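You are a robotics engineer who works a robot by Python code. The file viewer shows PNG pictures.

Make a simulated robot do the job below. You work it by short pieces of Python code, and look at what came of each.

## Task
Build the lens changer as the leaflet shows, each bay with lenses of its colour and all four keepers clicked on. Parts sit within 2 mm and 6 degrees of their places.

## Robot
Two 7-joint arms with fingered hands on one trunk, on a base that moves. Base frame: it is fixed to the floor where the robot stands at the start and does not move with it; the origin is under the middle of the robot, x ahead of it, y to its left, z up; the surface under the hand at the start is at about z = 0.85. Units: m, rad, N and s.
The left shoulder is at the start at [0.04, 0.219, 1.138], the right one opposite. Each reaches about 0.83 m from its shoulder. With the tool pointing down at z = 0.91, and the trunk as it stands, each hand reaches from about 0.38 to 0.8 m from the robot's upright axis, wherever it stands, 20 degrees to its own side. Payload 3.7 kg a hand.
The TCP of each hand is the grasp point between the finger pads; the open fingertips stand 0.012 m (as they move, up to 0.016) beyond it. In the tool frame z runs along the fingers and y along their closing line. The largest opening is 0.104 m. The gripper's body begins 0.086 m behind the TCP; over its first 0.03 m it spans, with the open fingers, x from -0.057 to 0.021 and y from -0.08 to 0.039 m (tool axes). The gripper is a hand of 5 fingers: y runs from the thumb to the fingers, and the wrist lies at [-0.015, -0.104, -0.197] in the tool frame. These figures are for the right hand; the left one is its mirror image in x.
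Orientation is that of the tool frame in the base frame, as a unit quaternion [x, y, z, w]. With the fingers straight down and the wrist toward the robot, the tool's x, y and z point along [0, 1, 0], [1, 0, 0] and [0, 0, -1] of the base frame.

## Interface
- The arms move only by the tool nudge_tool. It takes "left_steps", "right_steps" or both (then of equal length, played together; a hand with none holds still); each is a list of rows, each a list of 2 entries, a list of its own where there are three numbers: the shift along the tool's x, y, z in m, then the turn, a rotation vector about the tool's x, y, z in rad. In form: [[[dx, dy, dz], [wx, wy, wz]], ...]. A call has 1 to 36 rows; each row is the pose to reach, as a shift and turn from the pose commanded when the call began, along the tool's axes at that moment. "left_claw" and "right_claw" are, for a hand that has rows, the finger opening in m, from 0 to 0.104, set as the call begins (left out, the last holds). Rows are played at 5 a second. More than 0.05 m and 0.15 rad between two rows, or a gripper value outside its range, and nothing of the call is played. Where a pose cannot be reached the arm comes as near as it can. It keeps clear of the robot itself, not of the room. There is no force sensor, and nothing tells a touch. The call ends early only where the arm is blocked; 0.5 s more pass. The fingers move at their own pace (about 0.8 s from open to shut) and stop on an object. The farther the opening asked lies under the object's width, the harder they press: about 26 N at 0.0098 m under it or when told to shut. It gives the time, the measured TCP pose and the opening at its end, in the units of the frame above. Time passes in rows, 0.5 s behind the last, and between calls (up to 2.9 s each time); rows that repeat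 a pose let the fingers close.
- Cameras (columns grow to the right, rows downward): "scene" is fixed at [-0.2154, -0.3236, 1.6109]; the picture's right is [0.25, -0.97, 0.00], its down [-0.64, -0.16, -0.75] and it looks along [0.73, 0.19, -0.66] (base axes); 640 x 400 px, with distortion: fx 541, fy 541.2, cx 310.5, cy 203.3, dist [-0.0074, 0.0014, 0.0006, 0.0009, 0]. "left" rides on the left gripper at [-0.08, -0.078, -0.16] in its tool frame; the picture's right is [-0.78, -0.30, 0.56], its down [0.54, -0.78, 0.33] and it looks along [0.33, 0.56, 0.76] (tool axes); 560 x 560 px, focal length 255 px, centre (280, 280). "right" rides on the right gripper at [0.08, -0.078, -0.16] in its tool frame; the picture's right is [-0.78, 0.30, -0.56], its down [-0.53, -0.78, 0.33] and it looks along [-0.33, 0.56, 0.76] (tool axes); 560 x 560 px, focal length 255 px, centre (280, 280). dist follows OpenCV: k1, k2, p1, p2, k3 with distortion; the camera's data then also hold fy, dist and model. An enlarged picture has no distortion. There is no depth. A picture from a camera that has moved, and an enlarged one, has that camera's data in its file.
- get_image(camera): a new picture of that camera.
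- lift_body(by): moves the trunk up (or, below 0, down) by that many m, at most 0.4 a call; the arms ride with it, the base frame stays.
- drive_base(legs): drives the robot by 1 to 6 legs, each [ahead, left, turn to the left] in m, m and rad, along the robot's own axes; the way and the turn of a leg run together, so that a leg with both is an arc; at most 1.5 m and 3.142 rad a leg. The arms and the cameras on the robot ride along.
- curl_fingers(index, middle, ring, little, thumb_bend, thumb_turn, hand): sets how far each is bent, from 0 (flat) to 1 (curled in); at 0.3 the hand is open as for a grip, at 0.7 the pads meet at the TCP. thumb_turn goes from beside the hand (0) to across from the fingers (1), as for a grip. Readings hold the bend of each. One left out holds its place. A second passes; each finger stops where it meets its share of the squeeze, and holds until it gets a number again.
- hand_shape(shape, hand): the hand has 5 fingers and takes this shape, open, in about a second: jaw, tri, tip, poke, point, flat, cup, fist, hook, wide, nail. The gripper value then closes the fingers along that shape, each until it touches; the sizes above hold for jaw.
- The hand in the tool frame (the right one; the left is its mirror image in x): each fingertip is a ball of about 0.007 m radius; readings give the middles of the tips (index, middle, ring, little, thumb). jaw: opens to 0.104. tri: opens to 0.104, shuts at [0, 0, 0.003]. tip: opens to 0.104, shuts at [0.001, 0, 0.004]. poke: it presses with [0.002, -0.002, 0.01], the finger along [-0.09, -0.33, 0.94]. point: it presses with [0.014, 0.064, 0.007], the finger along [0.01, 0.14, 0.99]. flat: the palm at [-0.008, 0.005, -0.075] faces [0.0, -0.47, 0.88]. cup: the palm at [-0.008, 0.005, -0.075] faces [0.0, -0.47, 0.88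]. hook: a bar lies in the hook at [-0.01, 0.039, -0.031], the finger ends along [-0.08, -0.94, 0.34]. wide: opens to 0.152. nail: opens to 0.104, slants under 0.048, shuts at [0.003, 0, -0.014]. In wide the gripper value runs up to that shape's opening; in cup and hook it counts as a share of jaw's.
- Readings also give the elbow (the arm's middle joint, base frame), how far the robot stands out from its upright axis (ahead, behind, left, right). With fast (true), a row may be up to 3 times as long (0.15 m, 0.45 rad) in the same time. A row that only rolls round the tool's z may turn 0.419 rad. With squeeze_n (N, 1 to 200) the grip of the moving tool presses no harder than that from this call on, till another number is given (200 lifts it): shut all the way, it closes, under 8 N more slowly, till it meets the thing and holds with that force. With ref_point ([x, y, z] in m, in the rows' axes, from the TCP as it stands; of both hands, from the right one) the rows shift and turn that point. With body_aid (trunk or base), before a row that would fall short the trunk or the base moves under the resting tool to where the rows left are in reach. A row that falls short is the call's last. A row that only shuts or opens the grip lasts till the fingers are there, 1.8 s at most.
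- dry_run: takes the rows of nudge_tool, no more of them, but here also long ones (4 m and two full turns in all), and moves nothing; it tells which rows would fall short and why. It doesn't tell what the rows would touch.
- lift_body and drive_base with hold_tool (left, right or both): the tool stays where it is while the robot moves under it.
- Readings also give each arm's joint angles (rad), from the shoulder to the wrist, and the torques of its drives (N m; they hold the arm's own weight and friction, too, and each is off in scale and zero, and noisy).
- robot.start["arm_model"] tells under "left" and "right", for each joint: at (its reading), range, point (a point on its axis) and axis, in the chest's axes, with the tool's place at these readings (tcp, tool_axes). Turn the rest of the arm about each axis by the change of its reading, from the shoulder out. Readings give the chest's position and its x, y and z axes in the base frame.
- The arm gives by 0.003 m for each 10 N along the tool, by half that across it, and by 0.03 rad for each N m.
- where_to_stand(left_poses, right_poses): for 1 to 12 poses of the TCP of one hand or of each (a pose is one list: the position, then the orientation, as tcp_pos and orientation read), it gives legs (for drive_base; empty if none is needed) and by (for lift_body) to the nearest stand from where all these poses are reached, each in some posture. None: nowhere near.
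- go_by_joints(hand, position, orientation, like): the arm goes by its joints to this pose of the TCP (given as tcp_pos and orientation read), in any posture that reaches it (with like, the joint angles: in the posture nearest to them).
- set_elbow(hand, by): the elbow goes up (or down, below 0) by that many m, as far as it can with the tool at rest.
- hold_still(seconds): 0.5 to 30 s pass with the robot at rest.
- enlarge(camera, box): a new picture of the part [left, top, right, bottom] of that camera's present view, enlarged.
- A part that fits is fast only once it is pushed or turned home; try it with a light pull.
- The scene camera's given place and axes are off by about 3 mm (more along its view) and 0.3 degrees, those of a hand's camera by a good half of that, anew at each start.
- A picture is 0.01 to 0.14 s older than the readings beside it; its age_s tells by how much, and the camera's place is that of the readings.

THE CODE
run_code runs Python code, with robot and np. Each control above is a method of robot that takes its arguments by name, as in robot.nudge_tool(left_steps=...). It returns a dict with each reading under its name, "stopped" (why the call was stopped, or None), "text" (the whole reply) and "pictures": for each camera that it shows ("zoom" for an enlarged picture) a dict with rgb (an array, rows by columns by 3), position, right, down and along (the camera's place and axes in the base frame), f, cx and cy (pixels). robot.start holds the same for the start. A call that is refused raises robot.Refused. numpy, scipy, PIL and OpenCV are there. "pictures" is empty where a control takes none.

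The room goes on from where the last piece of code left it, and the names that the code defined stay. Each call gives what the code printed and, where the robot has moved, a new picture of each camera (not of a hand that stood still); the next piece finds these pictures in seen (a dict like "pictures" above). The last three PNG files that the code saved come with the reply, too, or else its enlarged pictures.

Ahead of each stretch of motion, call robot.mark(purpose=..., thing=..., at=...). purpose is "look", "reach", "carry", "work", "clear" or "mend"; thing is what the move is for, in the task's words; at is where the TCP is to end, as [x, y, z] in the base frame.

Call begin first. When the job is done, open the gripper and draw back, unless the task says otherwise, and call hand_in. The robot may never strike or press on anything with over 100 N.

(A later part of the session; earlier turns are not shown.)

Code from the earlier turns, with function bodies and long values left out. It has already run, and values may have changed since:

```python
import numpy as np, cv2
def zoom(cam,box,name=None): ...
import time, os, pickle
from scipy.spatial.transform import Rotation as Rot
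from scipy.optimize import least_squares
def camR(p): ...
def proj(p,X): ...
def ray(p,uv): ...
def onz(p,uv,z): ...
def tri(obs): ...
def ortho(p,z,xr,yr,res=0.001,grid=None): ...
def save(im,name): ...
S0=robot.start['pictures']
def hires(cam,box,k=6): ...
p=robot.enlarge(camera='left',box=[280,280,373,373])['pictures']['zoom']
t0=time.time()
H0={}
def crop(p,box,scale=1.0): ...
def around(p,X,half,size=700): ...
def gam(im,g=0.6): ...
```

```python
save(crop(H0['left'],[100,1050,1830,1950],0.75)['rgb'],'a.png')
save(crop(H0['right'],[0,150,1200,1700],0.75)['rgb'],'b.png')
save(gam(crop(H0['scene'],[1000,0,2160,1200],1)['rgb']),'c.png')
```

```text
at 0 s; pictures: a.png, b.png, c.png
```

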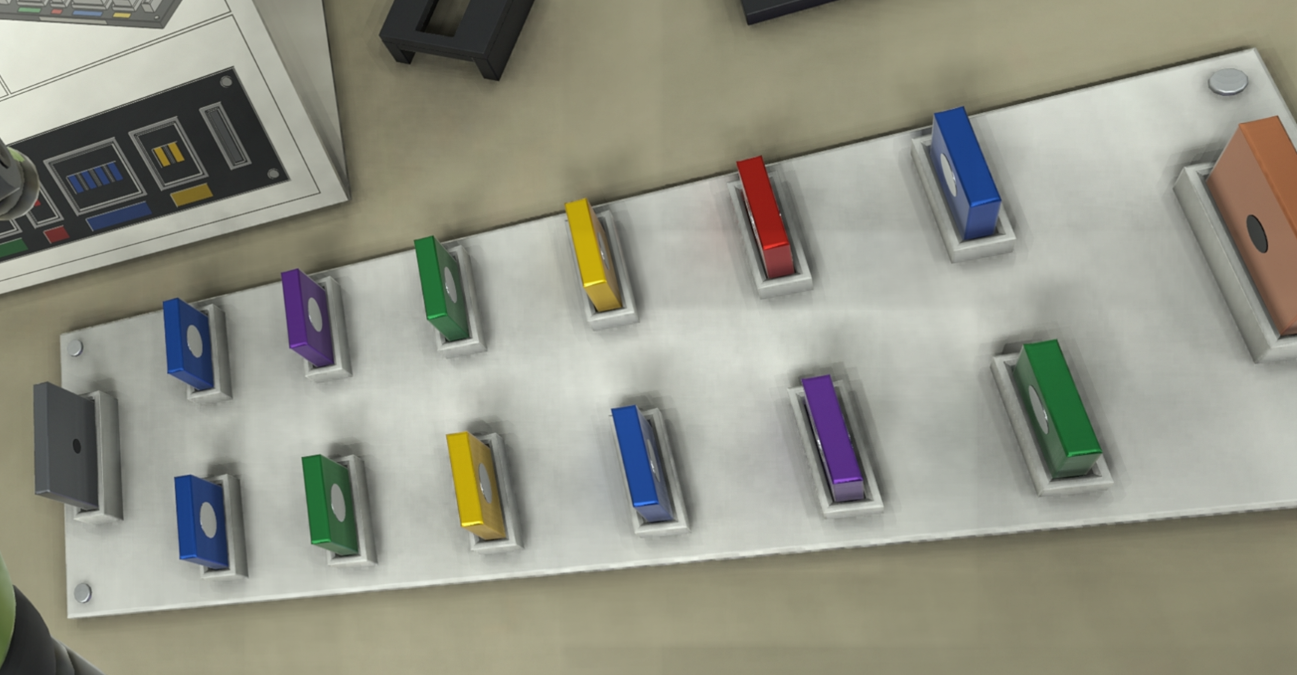

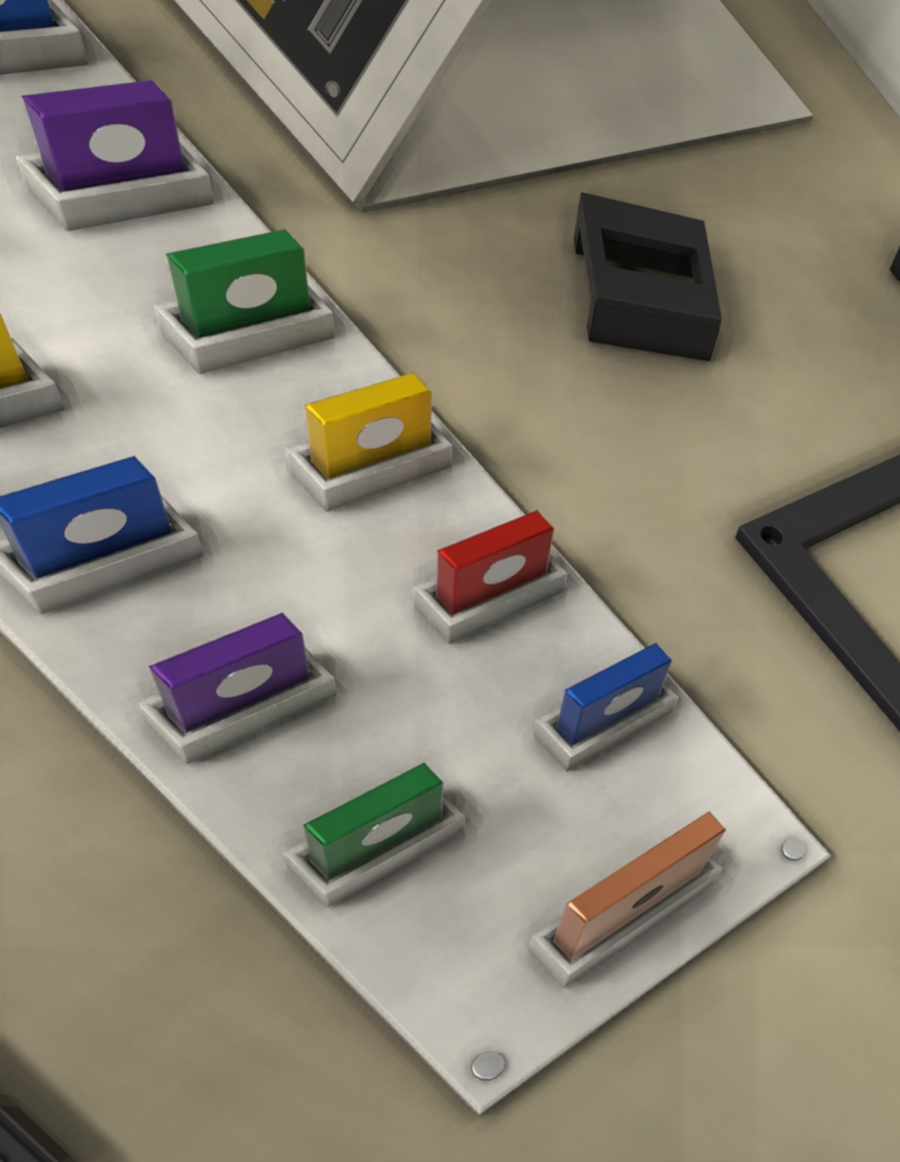

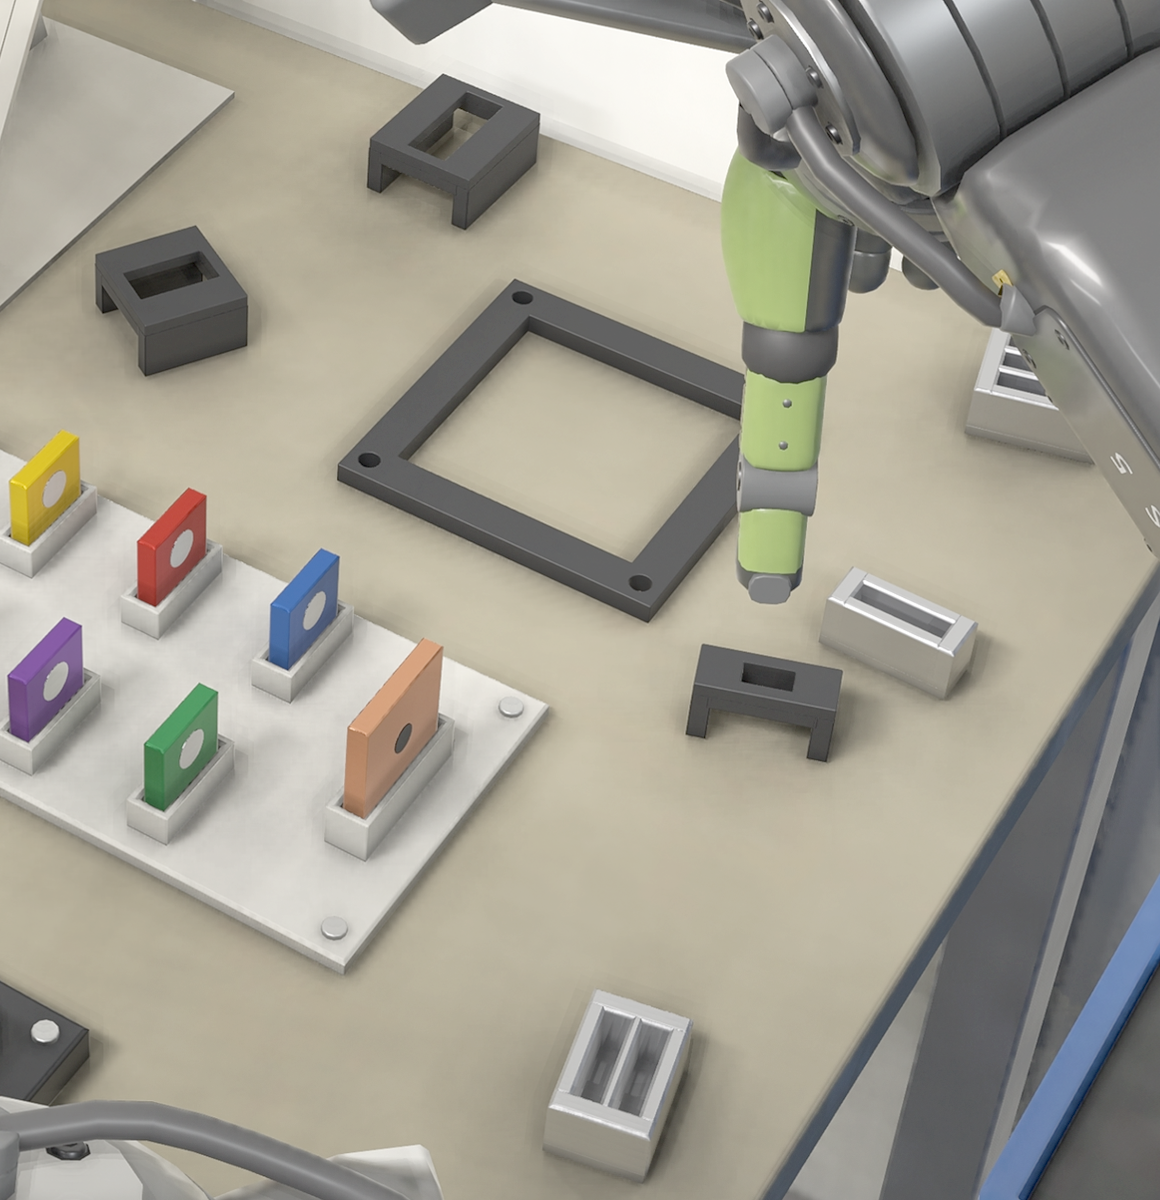

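```python
Lt=crop(H0['left'],[100,1050,1830,1950],0.75); Rt=crop(H0['right'],[0,150,1200,1700],0.75)
St=crop(H0['scene'],[300,150,1600,1000],1); Sr=crop(H0['scene'],[1000,0,2160,1200],1)
Lb=crop(H0['left'],[200,1950,1830,2800],0.75); Sb=crop(H0['scene'],[0,480,1200,1200],1)
PT={'sFL':[(St,(290,124)),(Lt,(76,347))],'sNL':[(St,(86,289)),(Lt,(83,593))],
'sFR':[(St,(1211,556)),(Lt,(1228,81)),(Rt,(793,848))],'sNR':[(St,(1034,777)),(Rt,(488,1064))],
'b_fl':[(St,(1023,399)),(Lt,(935,113)),(Rt,(657,644))],'b_fr':[(St,(1040,406)),(Lt,(963,107)),(Rt,(671,659))],
'b_nl':[(St,(971,450)),(Lt,(971,206)),(Rt,(566,688))],'b_nr':[(St,(988,459)),(Lt,(1000,200)),(Rt,(580,706))],
'g_fl':[(St,(901,533)),(Lt,(1024,344)),(Rt,(426,763))],'g_nr':[(St,(863,599)),(Lt,(1101,453)),(Rt,(323,845))],
'pu_fl':[(St,(523,170)),(Lt,(282,272)),(Rt,(153,80))],
'o_fl':[(St,(1124,488)),(Lt,(1244,121)),(Rt,(710,812))],
'trayFR':[(St,(1250,556)),(Lt,(1254,47)),(Rt,(831,855))],
'frame':[(St,(1068,310)),(Rt,(771,535))],
'gfl':[(Sb,(367,203)),(Lb,(220,192))],'gfr':[(Sb,(484,268)),(Lb,(371,196))],
'rfl':[(Sb,(511,283)),(Lb,(408,198))],'rfr':[(Sb,(577,321)),(Lb,(502,201))],
'bfl':[(Sb,(605,337)),(Lb,(545,203))],'bfr':[(Sb,(762,425)),(Lb,(795,211))],'bnr':[(Sb,(643,546)),(Lb,(863,460))],
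'yfl':[(Sb,(793,442)),(Lb,(849,212))],'yfr':[(Sb,(896,498)),(Lb,(1042,220))],'ynl':[(Sb,(674,565)),(Lb,(923,469))],'ynr':[(Sb,(779,628)),(Lb,(1138,494))],
'efl':[(Sb,(942,504)),(Lb,(1147,227))],'e0nl':[(Sb,(161,243)),(Lb,(129,379))],
'k_a':[(Sr,(195,226)),(Rt,(582,193))],'stand':[(Sr,(234,95)),(Rt,(811,117))]}
del PT['k_a']
def withpose(p,d):
    q=dict(p); R=Rot.from_rotvec(d[3:]).as_matrix()
    q['position']=p['position']+d[:3]
    for k in('right','down','along'): q[k]=R@p[k]
    return q
names=list(PT); X0=np.array([tri(PT[n])[0] for n in names])
ci={'scene':0,'left':1,'right':2}
def res(x):
    D=x[:18].reshape(3,6); X=x[18:].reshape(-1,3); r=[]
    for n,Xi in zip(names,X):
        for p,uv in PT[n]: r+=list((proj(withpose(p,D[ci[p['cam']]]),Xi)-uv)/1.0)
    r+=list(D[0]/([.003]*3+[.005]*3))+list(D[1]/([.0015]*3+[.003]*3))+list(D[2]/([.0015]*3+[.003]*3))
    return np.array(r)
s=least_squares(res,np.r_[np.zeros(18),X0.ravel()],x_scale=1e-3)
D0=s.x[:18].reshape(3,6); print(D0, np.sqrt(np.mean(s.fun**2)))
XP=dict(zip(names,s.x[18:].reshape(-1,3)))
d=XP['sFL']-XP['sFR']; th=np.arctan2(d[1],d[0])-np.pi/2; print(np.degrees(th))
d=XP['gfl']-XP['yfr']; th2=np.arctan2(d[1],d[0])-np.pi/2; print(np.degrees(th2))
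def Rz(a): return Rot.from_rotvec([0,0,a]).as_matrix()
for n in names: print(n,XP[n],Rz(th).T@XP[n]*1000)
```

```text
[[-0.0024  0.0001 -0.001   0.0035  0.0011  0.0007]
 [-0.0011 -0.0012  0.0006 -0.0003  0.0004  0.0022]
 [ 0.0017  0.0011 -0.0003 -0.0016  0.0009 -0.0027]] 0.44594780813665186
-19.513342342675013
-19.627634442296618
sFL [0.6189 0.1037 0.8527] [548.7491 304.5209 852.7193]
sNL [0.5189 0.1398 0.8516] [442.3524 305.1157 851.6355]
sFR [ 0.4906 -0.2584  0.8517] [548.7491 -79.6912 851.733 ]
sNR [ 0.3902 -0.2225  0.8512] [442.1152 -79.3473 851.2419]
b_fl [ 0.5114 -0.1919  0.8854] [546.1056 -10.1034 885.4423]
b_fr [ 0.5088 -0.1978  0.8862] [545.6836 -16.4747 886.2447]
b_nl [ 0.4827 -0.1815  0.8876] [515.6055  -9.8232 887.6375]
b_nr [ 0.4803 -0.1874  0.8876] [515.3062 -16.1902 887.6226]
g_fl [ 0.4448 -0.1682  0.8857] [475.4577  -9.9049 885.7464]
g_nr [ 0.414  -0.164   0.8874] [445.011  -16.2696 887.3754]
pu_fl [ 0.5785 -0.0019  0.8864] [545.9284 191.4983 886.376 ]
o_fl [ 0.4663 -0.2328  0.901 ] [517.2666 -63.7098 901.0129]
trayFR [ 0.4966 -0.2702  0.8487] [558.3083 -88.795  848.6928]
frame [ 0.5916 -0.1919  0.8519] [621.6966  16.7165 851.9417]
gfl [0.3986 0.0895 0.8661] [345.8548 217.4801 866.0518]
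gfr [0.3823 0.0429 0.866 ] [345.9886 168.117  866.0381]
rfl [0.3783 0.0324 0.8663] [345.8126 156.8721 866.3419]
rfr [0.3694 0.0072 0.8659] [345.7531 130.1855 865.8679]
bfl [ 0.3653 -0.0036  0.8661] [345.5433 118.6667 866.1255]
bfr [ 0.3452 -0.0604  0.8658] [345.585   58.4006 865.7888]
bnr [ 0.2954 -0.0426  0.8661] [292.61    58.5356 866.1153]
yfl [ 0.3415 -0.0714  0.8658] [345.7072  46.8106 865.817 ]
yfr [ 0.3286 -0.1069  0.8669] [345.4389   8.9936 866.9114]
ynl [ 0.2912 -0.0534  0.8663] [292.3145  46.9634 866.2524]
ynr [ 0.2786 -0.0891  0.8659] [292.3285   9.0261 865.9294]
efl [ 0.3229 -0.1229  0.8763] [345.452   -8.0105 876.2766]
e0nl [0.3597 0.1382 0.8757] [292.8789 250.4205 875.7276]
stand [ 0.788  -0.0984  0.8496] [775.5824 170.4866 849.6293]
at 0 s; pictures: none, as the robot has not moved
```

```python
HC={k:withpose(H0[k],D0[ci[k]]) for k in H0}
def sheet(ims,cols):
    h=max(i.shape[0] for i in ims); w=max(i.shape[1] for i in ims)
    rows=int(np.ceil(len(ims)/cols)); out=np.zeros((rows*h,cols*w,3),np.uint8)
    for n,i in enumerate(ims): out[(n//cols)*h:(n//cols)*h+i.shape[0],(n%cols)*w:(n%cols)*w+i.shape[1]]=i
    return out
C={}
for n,X in {'r2':(0.35,-0.315,0.855),'r1':(0.55,-0.378,0.855),'k1':(0.51,-0.338,0.855),'k4':(0.76,-0.19,0.855),'k3':(0.655,-0.105,0.855),'r3':(0.68,-0.415,0.855),'k2':(0.445,0.19,0.855),'r4':(0.225,-0.215,0.855)}.items():
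    for cam in HC: C[n,cam]=around(HC[cam],X,0.042,500)
g=lambda k:gam(C[k]['rgb'],0.7)
save(sheet([g(('r2','scene')),g(('r2','right')),g(('r4','right')),g(('r1','scene')),g(('r1','right')),g(('r3','left'))],3),'a.png')
g=lambda k:gam(C[k]['rgb'],0.5)
save(sheet([g(('k3','scene')),g(('k3','right')),g(('k3','left')),g(('k4','scene')),g(('k4','right')),g(('k4','left'))],3),'b.png')
save(sheet([g(('k1','scene')),g(('k1','right')),g(('k2','scene')),g(('k2','left')),g(('r3','scene')),g(('r3','right'))],3),'c.png')
```

```text
at 0 s; pictures: a.png, b.png, c.png
```

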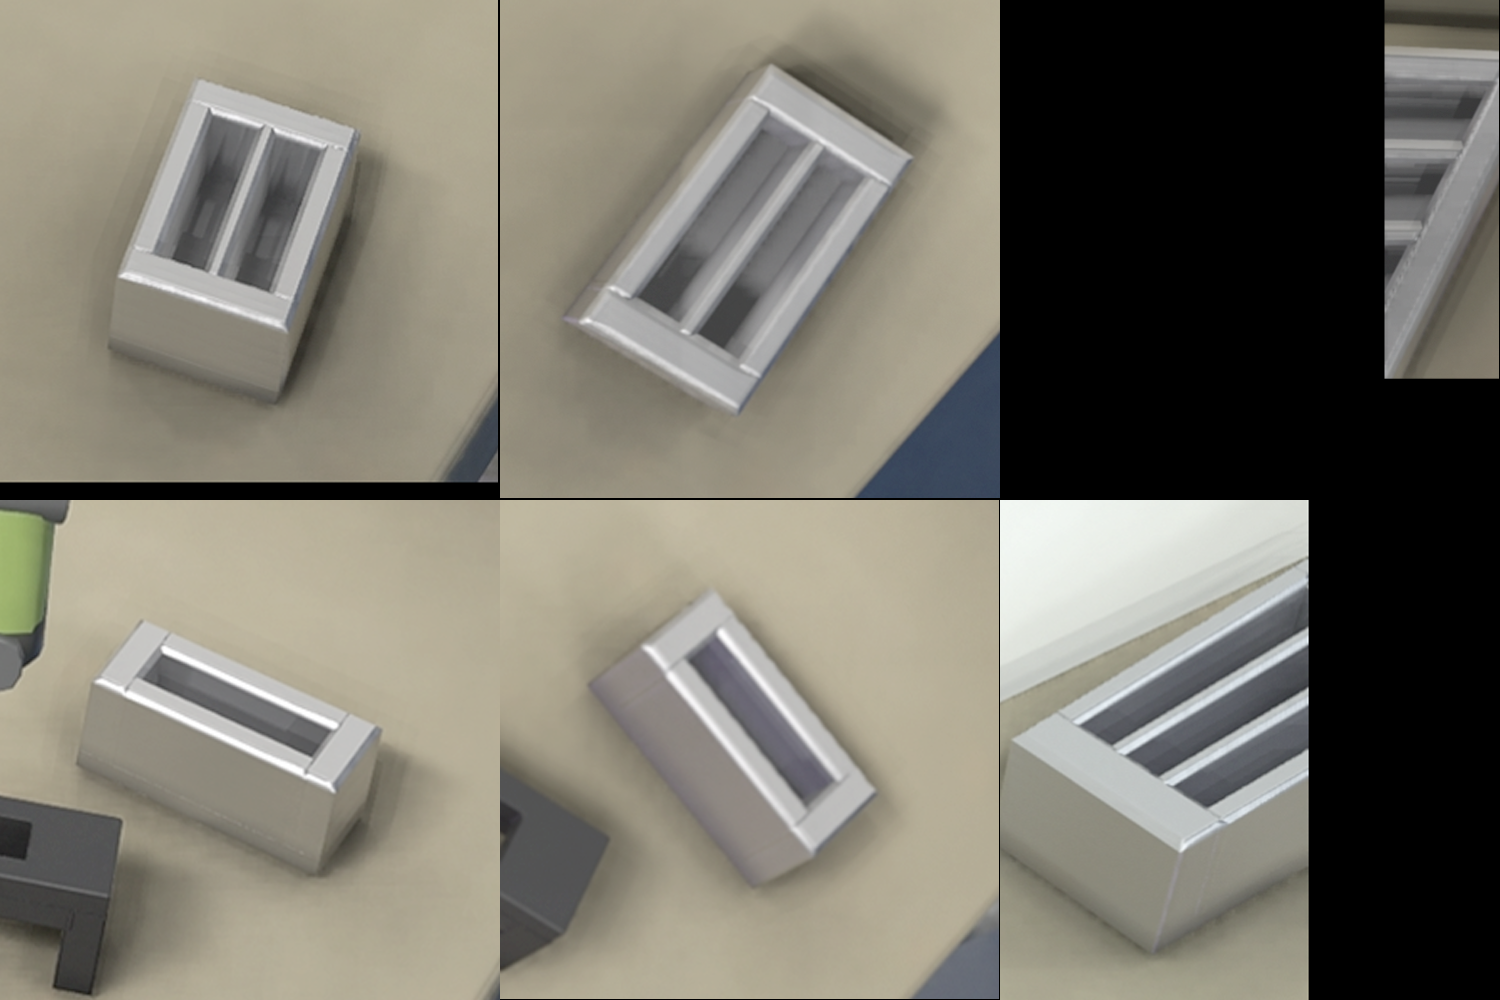

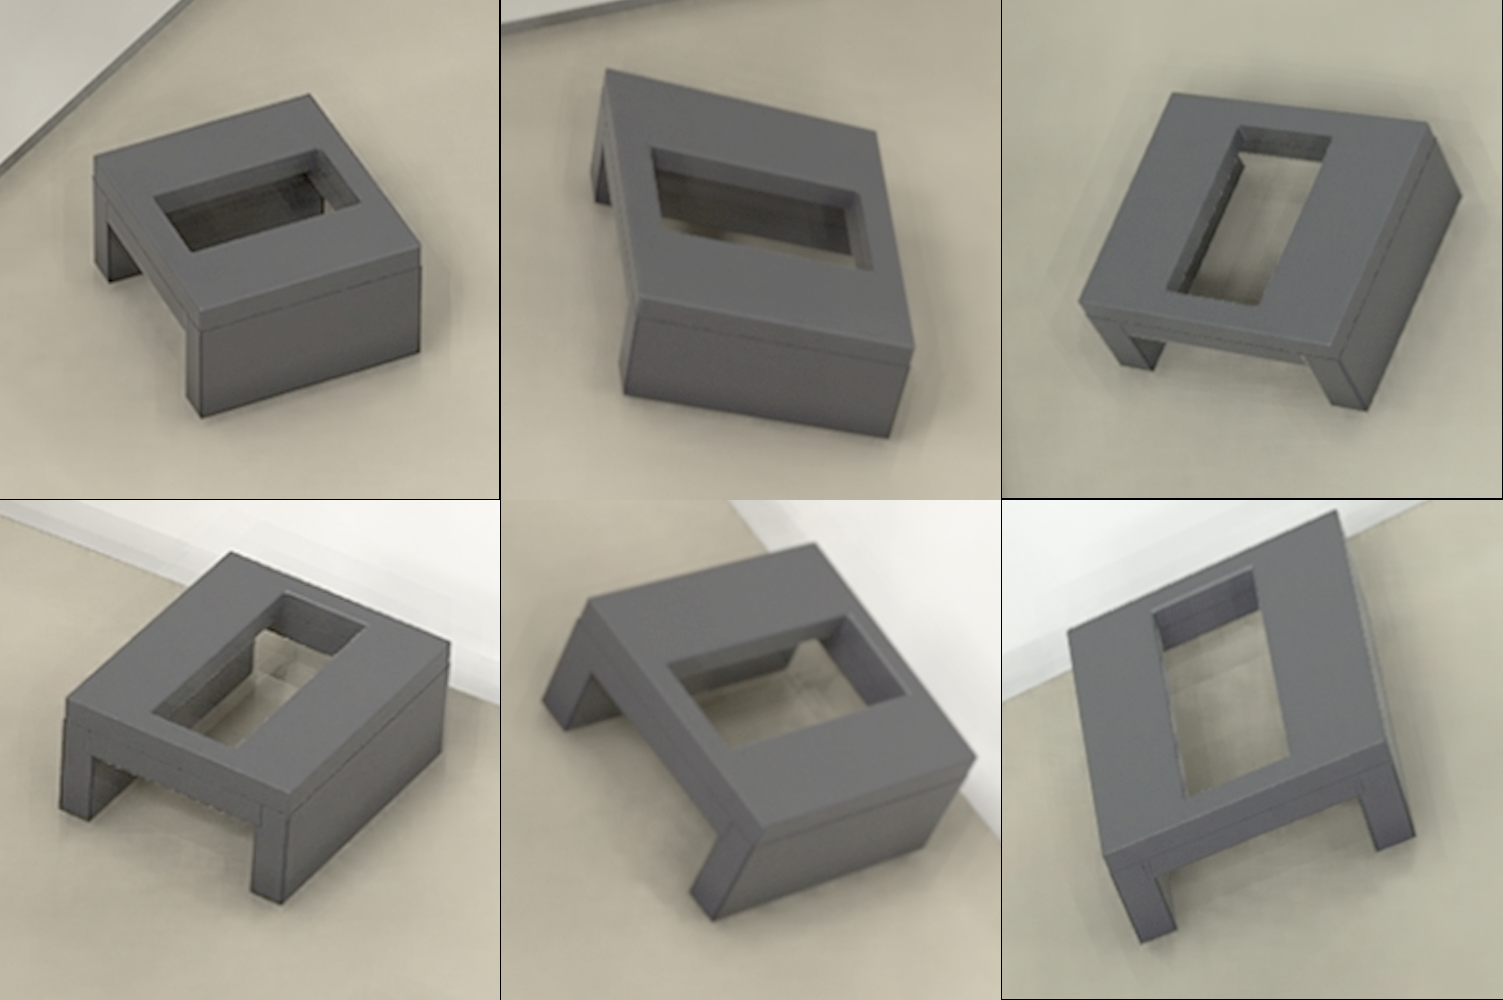

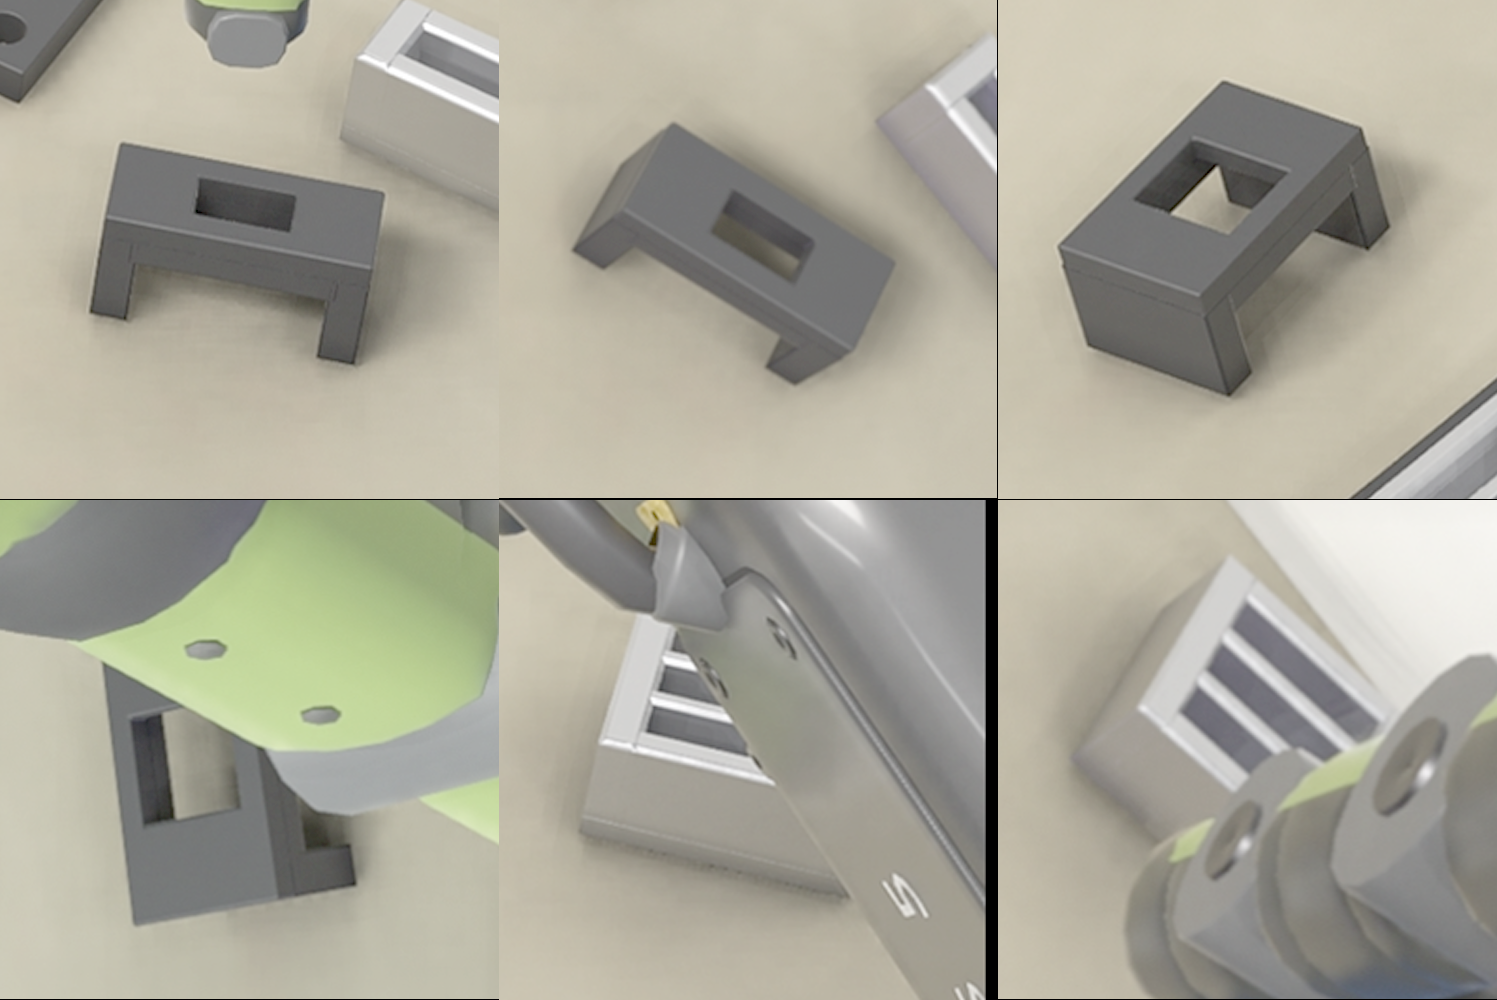

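```python
def T(n,*obs):
    X,e=tri([(C[n,c],uv) for c,uv in obs]); return X
def rep(name,P):
    P=np.array(P); print(name,'\n',P*1000)
    print(' sides',[round(float(np.linalg.norm(P[i]-P[(i+1)%4])*1000),1) for i in range(4)],'ctr',P[:4].mean(0),'ang',[round(float(np.degrees(np.arctan2(*(P[(i+1)%4]-P[i])[1::-1]))),1) for i in range(4)])
rep('r2',[T('r2',('scene',(198,80)),('right',(272,65))),T('r2',('scene',(360,130)),('right',(413,157))),T('r2',('scene',(288,329)),('right',(240,413))),T('r2',('scene',(119,274)),('right',(84,324))),T('r2',('scene',(108,349)),('right',(64,320)))])
rep('r2in',[T('r2',('scene',(212,110)),('right',(269,111))),T('r2',('scene',(326,147)),('right',(368,178))),T('r2',('scene',(275,292)),('right',(238,365))),T('r2',('scene',(155,252)),('right',(134,296)))])
rep('r1',[T('r1',('scene',(142,121)),('right',(213,90))),T('r1',('scene',(382,230)),('right',(378,291))),T('r1',('scene',(335,291)),('right',(312,354))),T('r1',('scene',(94,182)),('right',(143,148))),T('r1',('scene',(77,264)),('right',(89,185))),T('r1',('scene',(317,375)),('right',(256,388)))])
rep('k3',[T('k3',('scene',(310,95)),('right',(375,131)),('left',(426,122))) if 0 else T('k3',('scene',(310,95)),('right',(375,131))),T('k3',('scene',(418,245)),('right',(412,347))),T('k3',('scene',(201,312)),('right',(139,297))),T('k3',('scene',(95,157)),('right',(107,69))),T('k3',('scene',(203,417)),('right',(123,394))),T('k3',('scene',(420,351)),('right',(388,437)))])
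rep('k3win',[T('k3',('scene',(319,149)),('right',(357,192))),T('k3',('scene',(360,203)),('right',(372,269))),T('k3',('scene',(191,251)),('right',(162,230))),T('k3',('scene',(153,197)),('right',(151,148)))])
rep('k4',[T('k4',('scene',(232,51)),('right',(315,42)),('left',(67,131))),T('k4',('scene',(449,143)),('right',(475,257)),('left',(334,10))),T('k4',('scene',(290,294)),('right',(259,331)),('left',(382,243))),T('k4',('scene',(68,198)),('right',(90,101)),('left',(103,355))),
 T('k4',('scene',(60,309)),('right',(41,201)),('left',(141,443))),T('k4',('scene',(88,321)),('right',(64,230)),('left',(174,430))),T('k4',('scene',(251,391)),('right',(189,392)),('left',(377,351))),T('k4',('scene',(283,404)),('right',(214,421)),('left',(413,336))),
 T('k4',('scene',(97,256)),('right',(96,170)),('left',(157,377)))])
rep('k1',[T('k1',('scene',(121,143)),('right',(173,122))),T('k1',('scene',(385,193)),('right',(396,263))),T('k1',('scene',(372,268)),('right',(352,349))),T('k1',('scene',(107,217)),('right',(125,209))),T('k1',('scene',(90,313)),('right',(73,249))),T('k1',('scene',(126,319)),('right',(105,268))),T('k1',('scene',(317,356)),('right',(267,366))),T('k1',('scene',(355,363)),('right',(297,385)))])
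```

```text
r2 
 [[ 375.5177 -301.6236  864.8569]
 [ 371.234  -329.8848  865.6873]
 [ 327.9277 -323.6291  866.0151]
 [ 331.4907 -295.3786  866.5586]
 [ 331.3285 -295.1144  845.8112]]
 sides [28.6, 43.8, 28.5, 44.5] ctr [ 0.3515 -0.3126  0.8658] ang [-98.6, 171.8, 82.8, -8.1]
r2in 
 [[ 368.8728 -304.8238  865.9897]
 [ 365.5125 -324.6191  866.5575]
 [ 333.9395 -320.1192  866.703 ]
 [ 337.3782 -300.1928  866.3611]]
 sides [20.1, 31.9, 20.2, 31.8] ctr [ 0.3514 -0.3124  0.8664] ang [-99.6, 171.9, 80.2, -8.4]
r1 
 [[ 565.2963 -357.1675  866.0212]
 [ 550.7216 -398.2887  864.6385]
 [ 533.5389 -391.4337  865.4503]
 [ 548.7325 -350.6627  865.9294]
 [ 549.0219 -350.5289  845.9058]
 [ 533.0101 -391.7601  846.0312]]
 sides [43.6, 18.5, 43.5, 17.8] ctr [ 0.5496 -0.3744  0.8655] ang [-109.5, 158.3, 69.6, -21.4]
k3 
 [[ 680.8808 -109.0408  869.0315]
 [ 646.6756 -135.9081  869.0711]
 [ 621.595  -105.2215  869.039 ]
 [ 656.3249  -77.9867  868.6981]
 [ 621.0199 -105.6186  846.7931]
 [ 646.6509 -136.5076  846.2381]]
 sides [43.5, 39.6, 44.1, 39.6] ctr [ 0.6514 -0.107   0.869 ] ang [-141.9, 129.3, 38.1, -51.7]
k3win 
 [[ 667.2698 -113.9636  868.9346]
 [ 655.6417 -123.7363  868.5766]
 [ 634.7837 -100.3479  870.0401]
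 [ 648.41    -90.2012  868.6931]]
 sides [15.2, 31.4, 17.0, 30.3] ctr [ 0.6515 -0.1071  0.8691] ang [-140.0, 131.7, 36.7, -51.6]
k4 
 [[ 795.3749 -179.1836  868.7695]
 [ 778.8339 -219.4085  868.7962]
 [ 732.3278 -200.5135  867.8207]
 [ 748.6904 -160.3619  868.2694]
 [ 747.8537 -160.0768  845.6886]
 [ 746.1979 -165.2872  845.3249]
 [ 733.544  -195.3041  845.9362]
 [ 732.6207 -200.8805  844.9662]
 [ 745.8556 -166.0188  859.6044]]
 sides [43.5, 50.2, 43.4, 50.3] ctr [ 0.7638 -0.1899  0.8684] ang [-112.4, 157.9, 67.8, -22.0]
k1 
 [[ 515.6522 -314.0358  868.8979]
 [ 514.9496 -358.0127  868.8909]
 [ 497.6185 -357.4679  868.5711]
 [ 498.2817 -313.9001  868.7143]
 [ 498.3504 -313.6885  845.11  ]
 [ 498.1151 -319.7365  845.5142]
 [ 497.3704 -351.6913  845.8775]
 [ 497.0871 -357.8969  846.0965]]
 sides [44.0, 17.3, 43.6, 17.4] ctr [ 0.5066 -0.3359  0.8688] ang [-90.9, 178.2, 89.1, -0.4]
at 0 s; pictures: none, as the robot has not moved
```

```python
TH=np.radians(-19.55); RT=Rz(TH)
def W(u,v,z): return RT@np.array([u,v,z],float)
def TB(X): return np.asarray(X,float)@RT
def orthoT(p,z,ur,vr,res=0.001,grid=0.05):
    q=dict(p)
    for k in('position','right','down','along'): q[k]=RT.T@p[k]
    return ortho(q,z,ur,vr,res,grid)
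save(sheet([orthoT(HC[k],0.8457,(0.2,0.88),(-0.26,0.40)) for k in ('scene','left','right')],3),'a.png')
a=zoom('left',[140,400,560,560]); b=zoom('right',[0,380,280,560])
save(sheet([a['rgb'],b['rgb']],1),'b.png')
for k in('left','right'):
    print(k,[TB(onz(S0[k],uv,0.0)) for uv in ([(430,545),(200,540),(470,540)] if k=='left' else [(110,550),(147,462),(190,550)])])
```

```text
left [array([-0.1061,  0.2844,  0.    ]), array([-0.3248,  1.4341,  0.    ]), array([-0.0676,  0.1587,  0.    ])]
right [array([ 0.1319, -0.5548,  0.    ]), array([ 0.3509, -0.4553,  0.    ]), array([ 0.257 , -0.7992,  0.    ])]
at 0 s; pictures: a.png, b.png
```

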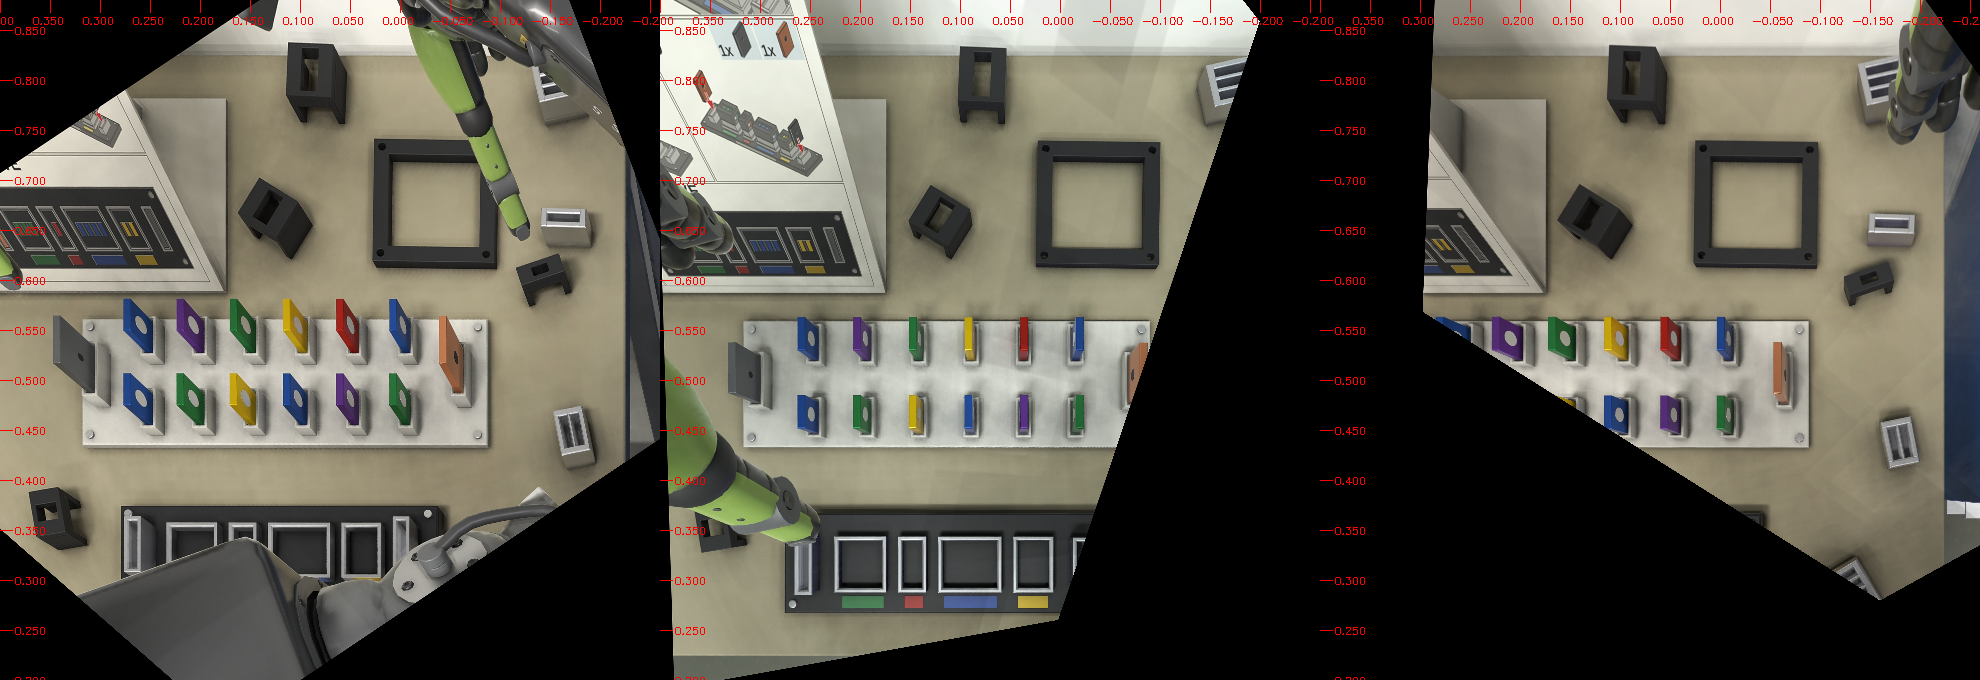

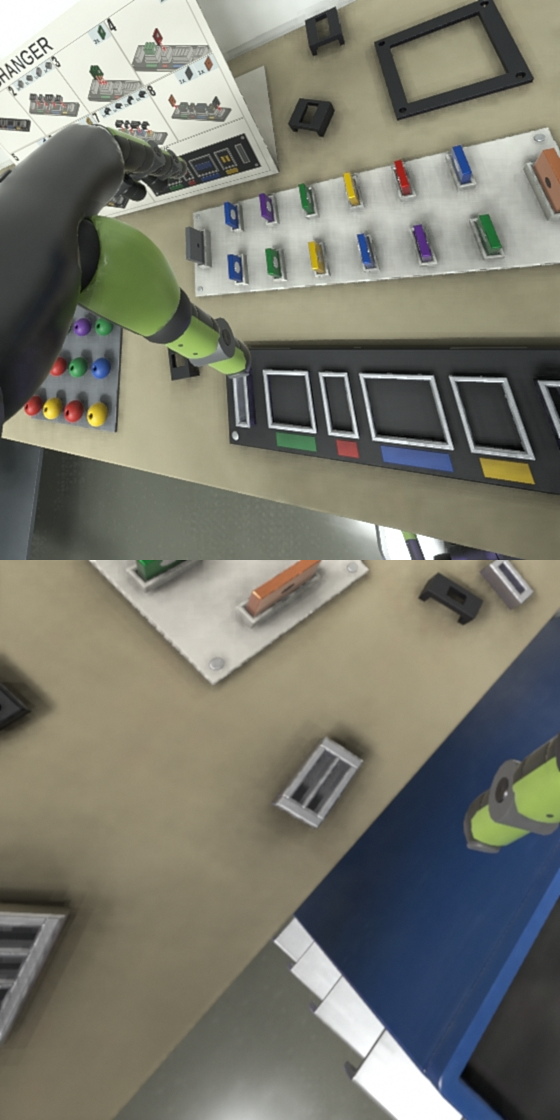

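```python
AM=robot.start['arm_model']
def skew(a): return np.array([[0,-a[2],a[1]],[a[2],0,-a[0]],[-a[1],a[0],0]])
class Arm:
    def __init__(s,m):
        s.q0=np.array(m['at']); s.rng=np.array(m['range']); s.p=np.array(m['point']); a=np.array(m['axis']); s.a=a/np.linalg.norm(a,axis=1)[:,None]
        s.t=np.array(m['tcp']); M=np.array(m['tool_axes']).T; U,_,Vt=np.linalg.svd(M); s.R=U@Vt
        s.K=[skew(x) for x in s.a]; s.K2=[k@k for k in s.K]
    def fk(s,q):
        R=np.eye(3); t=np.zeros(3); P=[];A=[]
        for i in range(7):
            P.append(R@s.p[i]+t); A.append(R@s.a[i])
            d=q[i]-s.q0[i]; Ri=np.eye(3)+np.sin(d)*s.K[i]+(1-np.cos(d))*s.K2[i]
            t=R@(s.p[i]-Ri@s.p[i])+t; R=R@Ri
        return R@s.t+t,R@s.R,np.array(P),np.array(A)
    def ik(s,p,R,q,it=60,center=0.0):
        q=np.array(q,float); mid=s.rng.mean(1); hw=(s.rng[:,1]-s.rng[:,0])/2
        for k in range(it):
            t,Rc,P,A=s.fk(q); e=np.r_[p-t,0.3*Rot.from_matrix(R@Rc.T).as_rotvec()]
            J=np.r_[np.cross(A,t-P).T,0.3*A.T]
            Ji=J.T@np.linalg.inv(J@J.T+1e-4*np.eye(6)); dq=Ji@e
            if center and k<it-8:
                x=(q-mid)/hw; dq+=(np.eye(7)-Ji@J)@(-center*x**5)
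            elif np.linalg.norm(e)<2e-5: break
            n=np.abs(dq).max()
            if n>0.3: dq*=0.3/n
            q=np.clip(q+dq,s.rng[:,0]+0.03,s.rng[:,1]-0.03)
        t,Rc,P,A=s.fk(q); e=np.r_[p-t,0.3*Rot.from_matrix(R@Rc.T).as_rotvec()]
        return q,np.linalg.norm(e),P
ARM={k:Arm(AM[k]) for k in AM}
RD=np.array([[0,1,0],[1,0,0],[0,0,-1.]]).T
def Rtool(yaw=0,lean=0,pitch=0):
    # yaw in table frame (deg); lean about closing axis (+: hand body goes toward tool +x); pitch about tool x (+: body goes toward +y tool)
    return Rz(TH+np.radians(yaw))@RD@Rot.from_rotvec([0,-np.radians(lean),0]).as_matrix()@Rot.from_rotvec([np.radians(pitch),0,0]).as_matrix()
print(TB(Rtool(0,20)@[0,0,-1]),TB(Rtool(0,0,20)@[0,0,-1]),TB(Rtool(90,20)@[0,0,-1]))
def test(stand,tg,hand='right'):
    u,v,hd,dz=stand; c=W(u,v,1.1365+dz); Rc=Rz(np.radians(hd)); out={}
    for n,(X,R) in tg.items():
        q,e,P=ARM[hand].ik(Rc.T@(X-c),Rc.T@R,ARM[hand].q0,60,0.5)
        out[n]=(q,e,P)
    return out
TG={'green':(W(.319,.193,.875),Rtool()),'yellow':(W(.319,.028,.875),Rtool()),'e0':(W(.319,.243,.89),Rtool()),'e1':(W(.319,-.016,.89),Rtool()),
'yel_up':(W(.319,.028,.95),Rtool()),
'lensFL':(W(.531,.24,.88),Rtool()),'r4':(W(.284,-.135,.857),Rtool(25)),'r2':(W(.436,-.177,.857),Rtool(11)),'r1':(W(.643,-.169,.857),Rtool(89)),
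'r3':(W(.779,-.164,.857),Rtool(105,20)),'k4':(W(.783,.076,.86),Rtool(88,20)),'k3':(W(.65,.117,.86),Rtool(58)),'k1':(W(.59,-.147,.86),Rtool(109)),'k2':(W(.356,.328,.86),Rtool(12))}
for st in [(0,0,0,0),(0,0,0,0.09),(0,0,15,0.0),(-0.1,0,0,0),(-0.1,0.1,-10,0)]:
    print(st)
    for n,(q,e,P) in test(st,TG).items(): print('  ',n,round(e*1000,1),np.round(q,2),'elbow',np.round(P[3],2),'wrist',np.round(P[5],2))
```

```text
[-0.      0.342   0.9397] [0.342  0.     0.9397] [-0.342  -0.      0.9397]
(0, 0, 0, 0)
   green 0.0 [ 1.83 -0.15 -1.98  1.89 -1.91  1.54 -0.72] elbow [ 0.34 -0.15  0.07] wrist [ 0.26  0.1  -0.06]
   yellow 0.0 [ 1.91  0.21 -2.14  2.47 -2.09  1.56 -0.49] elbow [ 0.34 -0.27  0.1 ] wrist [ 0.21 -0.06 -0.06]
   e0 0.0 [ 1.82 -0.25 -1.92  1.69 -1.87  1.55 -0.83] elbow [ 0.33 -0.12  0.07] wrist [ 0.28  0.14 -0.05]
   e1 62.8 [ 1.93  0.39 -2.15  2.48 -2.13  1.62 -0.53] elbow [ 0.32 -0.32  0.1 ] wrist [ 0.23 -0.09 -0.05]
   yel_up 8.4 [ 2.14  0.3  -1.97  2.48 -1.81  1.52 -0.63] elbow [ 0.3  -0.29  0.16] wrist [ 0.21 -0.06  0.01]
   lensFL 0.0 [ 1.63 -0.04 -1.88  1.19 -2.06  1.34 -1.44] elbow [ 0.35 -0.19  0.01] wrist [ 0.48  0.07 -0.06]
   r4 327.8 [ 1.02  2.   -1.87  2.48 -2.83  1.06 -1.73] elbow [-0.06 -0.51  0.06] wrist [ 0.13 -0.39 -0.13]
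   r2 0.0 [ 0.47  1.52 -0.84  2.46 -2.52  1.13 -1.84] elbow [ 0.06 -0.53 -0.02] wrist [ 0.25 -0.31 -0.08]
   r1 521.8 [ 1.28  0.61 -0.84  0.37 -1.52  1.52 -2.97] elbow [ 0.3  -0.39 -0.06] wrist [ 0.57 -0.49 -0.08]
   r3 661.6 [ 1.43  0.48 -0.75  0.22 -1.54  1.41 -2.97] elbow [ 0.33 -0.35 -0.02] wrist [ 0.6  -0.46 -0.03]
   k4 511.4 [ 1.41  0.12 -1.02  0.17 -1.51  1.   -2.97] elbow [ 0.35 -0.24 -0.04] wrist [ 0.64 -0.25 -0.07]
   k3 76.1 [ 1.43  0.44 -1.58  1.04 -1.59  0.8  -2.97] elbow [ 0.33 -0.33 -0.04] wrist [ 0.58 -0.18 -0.08]
   k1 533.5 [ 1.17  0.65 -0.81  0.71 -1.51  1.67 -2.97] elbow [ 0.28 -0.4  -0.09] wrist [ 0.57 -0.44 -0.08]
   k2 0.0 [ 1.59 -0.34 -1.87  1.29 -2.1   1.44 -1.26] elbow [ 0.33 -0.09  0.  ] wrist [ 0.34  0.19 -0.08]
(0, 0, 0, 0.09)
   green 0.0 [ 1.54 -0.16 -2.07  1.78 -2.17  1.57 -0.7 ] elbow [ 0.35 -0.15 -0.02] wrist [ 0.26  0.1  -0.15]
   yellow 0.0 [ 1.6   0.2  -2.28  2.33 -2.39  1.63 -0.47] elbow [ 0.35 -0.26 -0.  ] wrist [ 0.21 -0.06 -0.15]
   e0 0.0 [ 1.53 -0.26 -2.    1.59 -2.12  1.57 -0.82] elbow [ 0.34 -0.12 -0.02] wrist [ 0.28  0.14 -0.14]
   e1 0.0 [ 1.6   0.35 -2.3   2.48 -2.48  1.69 -0.5 ] elbow [ 0.34 -0.31 -0.  ] wrist [ 0.19 -0.1  -0.14]
   yel_up 0.0 [ 1.86  0.2  -2.17  2.45 -2.14  1.58 -0.47] elbow [ 0.34 -0.27  0.08] wrist [ 0.21 -0.06 -0.08]
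   lensFL 0.0 [ 1.44 -0.08 -1.92  1.07 -2.21  1.24 -1.4 ] elbow [ 0.35 -0.17 -0.05] wrist [ 0.48  0.07 -0.15]
   r4 208.5 [ 0.12  1.36 -1.22  2.48 -2.83  1.31 -1.62] elbow [ 0.06 -0.52 -0.08] wrist [ 0.14 -0.27 -0.21]
   r2 0.0 [ 0.08  1.33 -0.7   2.3  -2.82  1.06 -1.83] elbow [ 0.06 -0.52 -0.09] wrist [ 0.25 -0.31 -0.17]
   r1 560.2 [ 1.13  0.58 -0.78  0.32 -1.51  1.39 -2.97] elbow [ 0.29 -0.38 -0.1 ] wrist [ 0.55 -0.49 -0.17]
   r3 701.1 [ 1.35  0.41 -0.73  0.12 -1.54  1.33 -2.97] elbow [ 0.33 -0.33 -0.05] wrist [ 0.6  -0.44 -0.1 ]
   k4 558.6 [ 1.31  0.07 -0.97  0.07 -1.48  0.91 -2.97] elbow [ 0.35 -0.22 -0.07] wrist [ 0.63 -0.24 -0.14]
   k3 115.5 [ 1.27  0.36 -1.58  0.87 -1.58  0.67 -2.97] elbow [ 0.33 -0.31 -0.09] wrist [ 0.58 -0.18 -0.17]
   k1 645.9 [ 1.18  0.47 -0.85  0.2  -1.51  1.55 -2.97] elbow [ 0.31 -0.35 -0.1 ] wrist [ 0.57 -0.46 -0.18]
   k2 0.0 [ 1.35 -0.37 -1.93  1.15 -2.31  1.38 -1.26] elbow [ 0.32 -0.09 -0.07] wrist [ 0.34  0.19 -0.17]
(0, 0, 15, 0.0)
   green 0.0 [ 1.89  0.05 -2.07  2.07 -1.85  1.55 -0.51] elbow [ 0.34 -0.21  0.09] wrist [ 0.28  0.02 -0.06]
   yellow 74.1 [ 1.92  0.39 -2.23  2.48 -2.07  1.66 -0.26] elbow [ 0.32 -0.32  0.09] wrist [ 0.23 -0.1  -0.07]
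   e0 0.0 [ 1.89 -0.03 -2.02  1.88 -1.79  1.56 -0.64] elbow [ 0.34 -0.19  0.09] wrist [ 0.31  0.07 -0.05]
   e1 152.6 [ 1.93  0.64 -2.24  2.48 -2.14  1.77 -0.35] elbow [ 0.29 -0.39  0.08] wrist [ 0.25 -0.14 -0.06]
   yel_up 89.5 [ 2.18  0.5  -2.03  2.48 -1.74  1.62 -0.44] elbow [ 0.28 -0.35  0.16] wrist [ 0.24 -0.1   0.03]
   lensFL 0.0 [ 1.68  0.33 -1.93  1.5  -2.08  1.42 -1.25] elbow [ 0.34 -0.3   0.03] wrist [ 0.48 -0.06 -0.06]
   r4 280.2 [ 1.34  2.54 -2.37  2.48 -2.83  0.8  -2.25] elbow [-0.21 -0.41  0.05] wrist [ 0.01 -0.4  -0.15]
   r2 59.1 [ 1.11  1.99 -1.69  2.48 -2.67  0.94 -1.68] elbow [-0.06 -0.52  0.05] wrist [ 0.17 -0.39 -0.09]
   r1 440.5 [ 0.69  1.08 -0.32  1.   -1.5   1.53 -2.97] elbow [ 0.15 -0.49 -0.11] wrist [ 0.42 -0.61 -0.08]
   r3 649.3 [ 1.29  0.86 -0.65  0.36 -1.56  1.46 -2.97] elbow [ 0.25 -0.45 -0.04] wrist [ 0.48 -0.63 -0.04]
   k4 527.9 [ 1.39  0.47 -0.93  0.17 -1.52  1.02 -2.97] elbow [ 0.33 -0.35 -0.04] wrist [ 0.6  -0.46 -0.07]
   k3 5.0 [ 1.47  0.89 -1.67  1.4  -1.7   0.74 -2.97] elbow [ 0.25 -0.45 -0.02] wrist [ 0.51 -0.33 -0.08]
   k1 481.1 [ 0.65  1.04 -0.29  1.15 -1.48  1.69 -2.97] elbow [ 0.15 -0.49 -0.12] wrist [ 0.43 -0.57 -0.08]
   k2 0.0 [ 1.68 -0.07 -1.96  1.53 -2.03  1.47 -1.05] elbow [ 0.35 -0.18  0.03] wrist [ 0.38  0.09 -0.08]
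(-0.1, 0, 0, 0)
   green 0.0 [ 1.75  0.03 -1.97  1.72 -2.03  1.46 -1.01] elbow [ 0.35 -0.21  0.05] wrist [ 0.36  0.06 -0.06]
   yellow 0.0 [ 1.74  0.54 -2.01  2.26 -2.24  1.54 -0.99] elbow [ 0.32 -0.37  0.04] wrist [ 0.3  -0.09 -0.06]
   e0 0.0 [ 1.75 -0.1  -1.92  1.52 -1.97  1.47 -1.1 ] elbow [ 0.35 -0.17  0.05] wrist [ 0.37  0.11 -0.05]
   e1 0.0 [ 1.73  0.73 -1.95  2.37 -2.27  1.58 -1.08] elbow [ 0.28 -0.42  0.03] wrist [ 0.29 -0.13 -0.05]
   yel_up 0.0 [ 1.96  0.57 -1.94  2.28 -2.    1.54 -1.06] elbow [ 0.3  -0.37  0.1 ] wrist [ 0.3  -0.09  0.01]
   lensFL 0.0 [ 1.53 -0.16 -1.81  0.61 -2.02  1.16 -1.86] elbow [ 0.35 -0.15 -0.01] wrist [ 0.57  0.04 -0.06]
   r4 60.7 [ 0.44  1.49 -0.87  2.48 -2.58  1.12 -1.94] elbow [ 0.07 -0.53 -0.03] wrist [ 0.24 -0.3  -0.09]
   r2 0.0 [ 1.02  1.37 -1.25  2.1  -2.34  1.06 -2.07] elbow [ 0.11 -0.52 -0.04] wrist [ 0.34 -0.35 -0.08]
   r1 551.7 [ 1.4   0.5  -0.83  0.14 -1.55  1.48 -2.97] elbow [ 0.32 -0.36 -0.03] wrist [ 0.58 -0.48 -0.06]
   r3 698.9 [ 1.47  0.45 -0.77  0.06 -1.65  1.45 -2.97] elbow [ 0.33 -0.34 -0.01] wrist [ 0.59 -0.47 -0.04]
   k4 531.1 [ 1.35  0.21 -0.99  0.36 -1.57  0.92 -2.87] elbow [ 0.35 -0.27 -0.06] wrist [ 0.64 -0.26 -0.07]
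   k3 297.5 [ 1.43  0.02 -1.17  0.06 -1.51  0.94 -2.97] elbow [ 0.35 -0.21 -0.04] wrist [ 0.64 -0.21 -0.08]
   k1 583.6 [ 1.34  0.53 -0.85  0.36 -1.54  1.64 -2.97] elbow [ 0.32 -0.36 -0.05] wrist [ 0.6  -0.45 -0.06]
   k2 0.0 [ 1.55 -0.27 -1.85  1.04 -2.11  1.29 -1.53] elbow [ 0.34 -0.11 -0.01] wrist [ 0.43  0.16 -0.08]
(-0.1, 0.1, -10, 0)
   green 0.0 [ 1.77  0.13 -1.98  1.93 -2.12  1.43 -1.05] elbow [ 0.35 -0.24  0.06] wrist [ 0.32  0.02 -0.06]
   yellow 0.0 [ 1.6   0.76 -1.88  2.33 -2.39  1.5  -1.29] elbow [ 0.28 -0.42  0.  ] wrist [ 0.3  -0.14 -0.06]
   e0 0.0 [ 1.79 -0.01 -1.94  1.77 -2.04  1.42 -1.09] elbow [ 0.35 -0.2   0.06] wrist [ 0.33  0.07 -0.05]
   e1 0.0 [ 1.54  0.96 -1.75  2.41 -2.39  1.5  -1.45] elbow [ 0.23 -0.47 -0.01] wrist [ 0.29 -0.18 -0.05]
   yel_up 0.0 [ 1.85  0.78 -1.83  2.36 -2.11  1.51 -1.34] elbow [ 0.27 -0.43  0.06] wrist [ 0.3  -0.14  0.01]
   lensFL 0.0 [ 1.57 -0.04 -1.83  0.91 -2.05  1.13 -1.83] elbow [ 0.35 -0.18 -0.  ] wrist [ 0.54  0.04 -0.06]
   r4 0.0 [ 0.35  1.64 -0.76  2.43 -2.35  0.76 -2.26] elbow [ 0.05 -0.53  0.02] wrist [ 0.24 -0.34 -0.08]
   r2 0.0 [ 1.21  1.33 -1.43  1.91 -2.15  0.87 -2.4 ] elbow [ 0.13 -0.52 -0.03] wrist [ 0.38 -0.38 -0.08]
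   r1 589.2 [ 1.4   0.46 -0.8   0.13 -1.57  1.51 -2.97] elbow [ 0.33 -0.34 -0.03] wrist [ 0.6  -0.46 -0.06]
   r3 722.6 [ 1.35  0.49 -0.71  0.36 -1.59  1.55 -2.89] elbow [ 0.32 -0.36 -0.05] wrist [ 0.6  -0.44 -0.04]
   k4 549.9 [ 1.31  0.18 -0.99  0.4  -1.59  1.03 -2.92] elbow [ 0.35 -0.26 -0.07] wrist [ 0.64 -0.23 -0.09]
   k3 346.2 [ 1.45 -0.05 -1.09  0.06 -1.49  1.   -2.97] elbow [ 0.35 -0.19 -0.03] wrist [ 0.64 -0.17 -0.06]
   k1 642.4 [ 1.48  0.34 -0.89  0.11 -1.58  1.69 -2.97] elbow [ 0.34 -0.31 -0.01] wrist [ 0.62 -0.4  -0.03]
   k2 0.0 [ 1.6  -0.16 -1.87  1.38 -2.15  1.28 -1.46] elbow [ 0.35 -0.15  0.  ] wrist [ 0.38  0.13 -0.08]
at 0 s; pictures: none, as the robot has not moved
```

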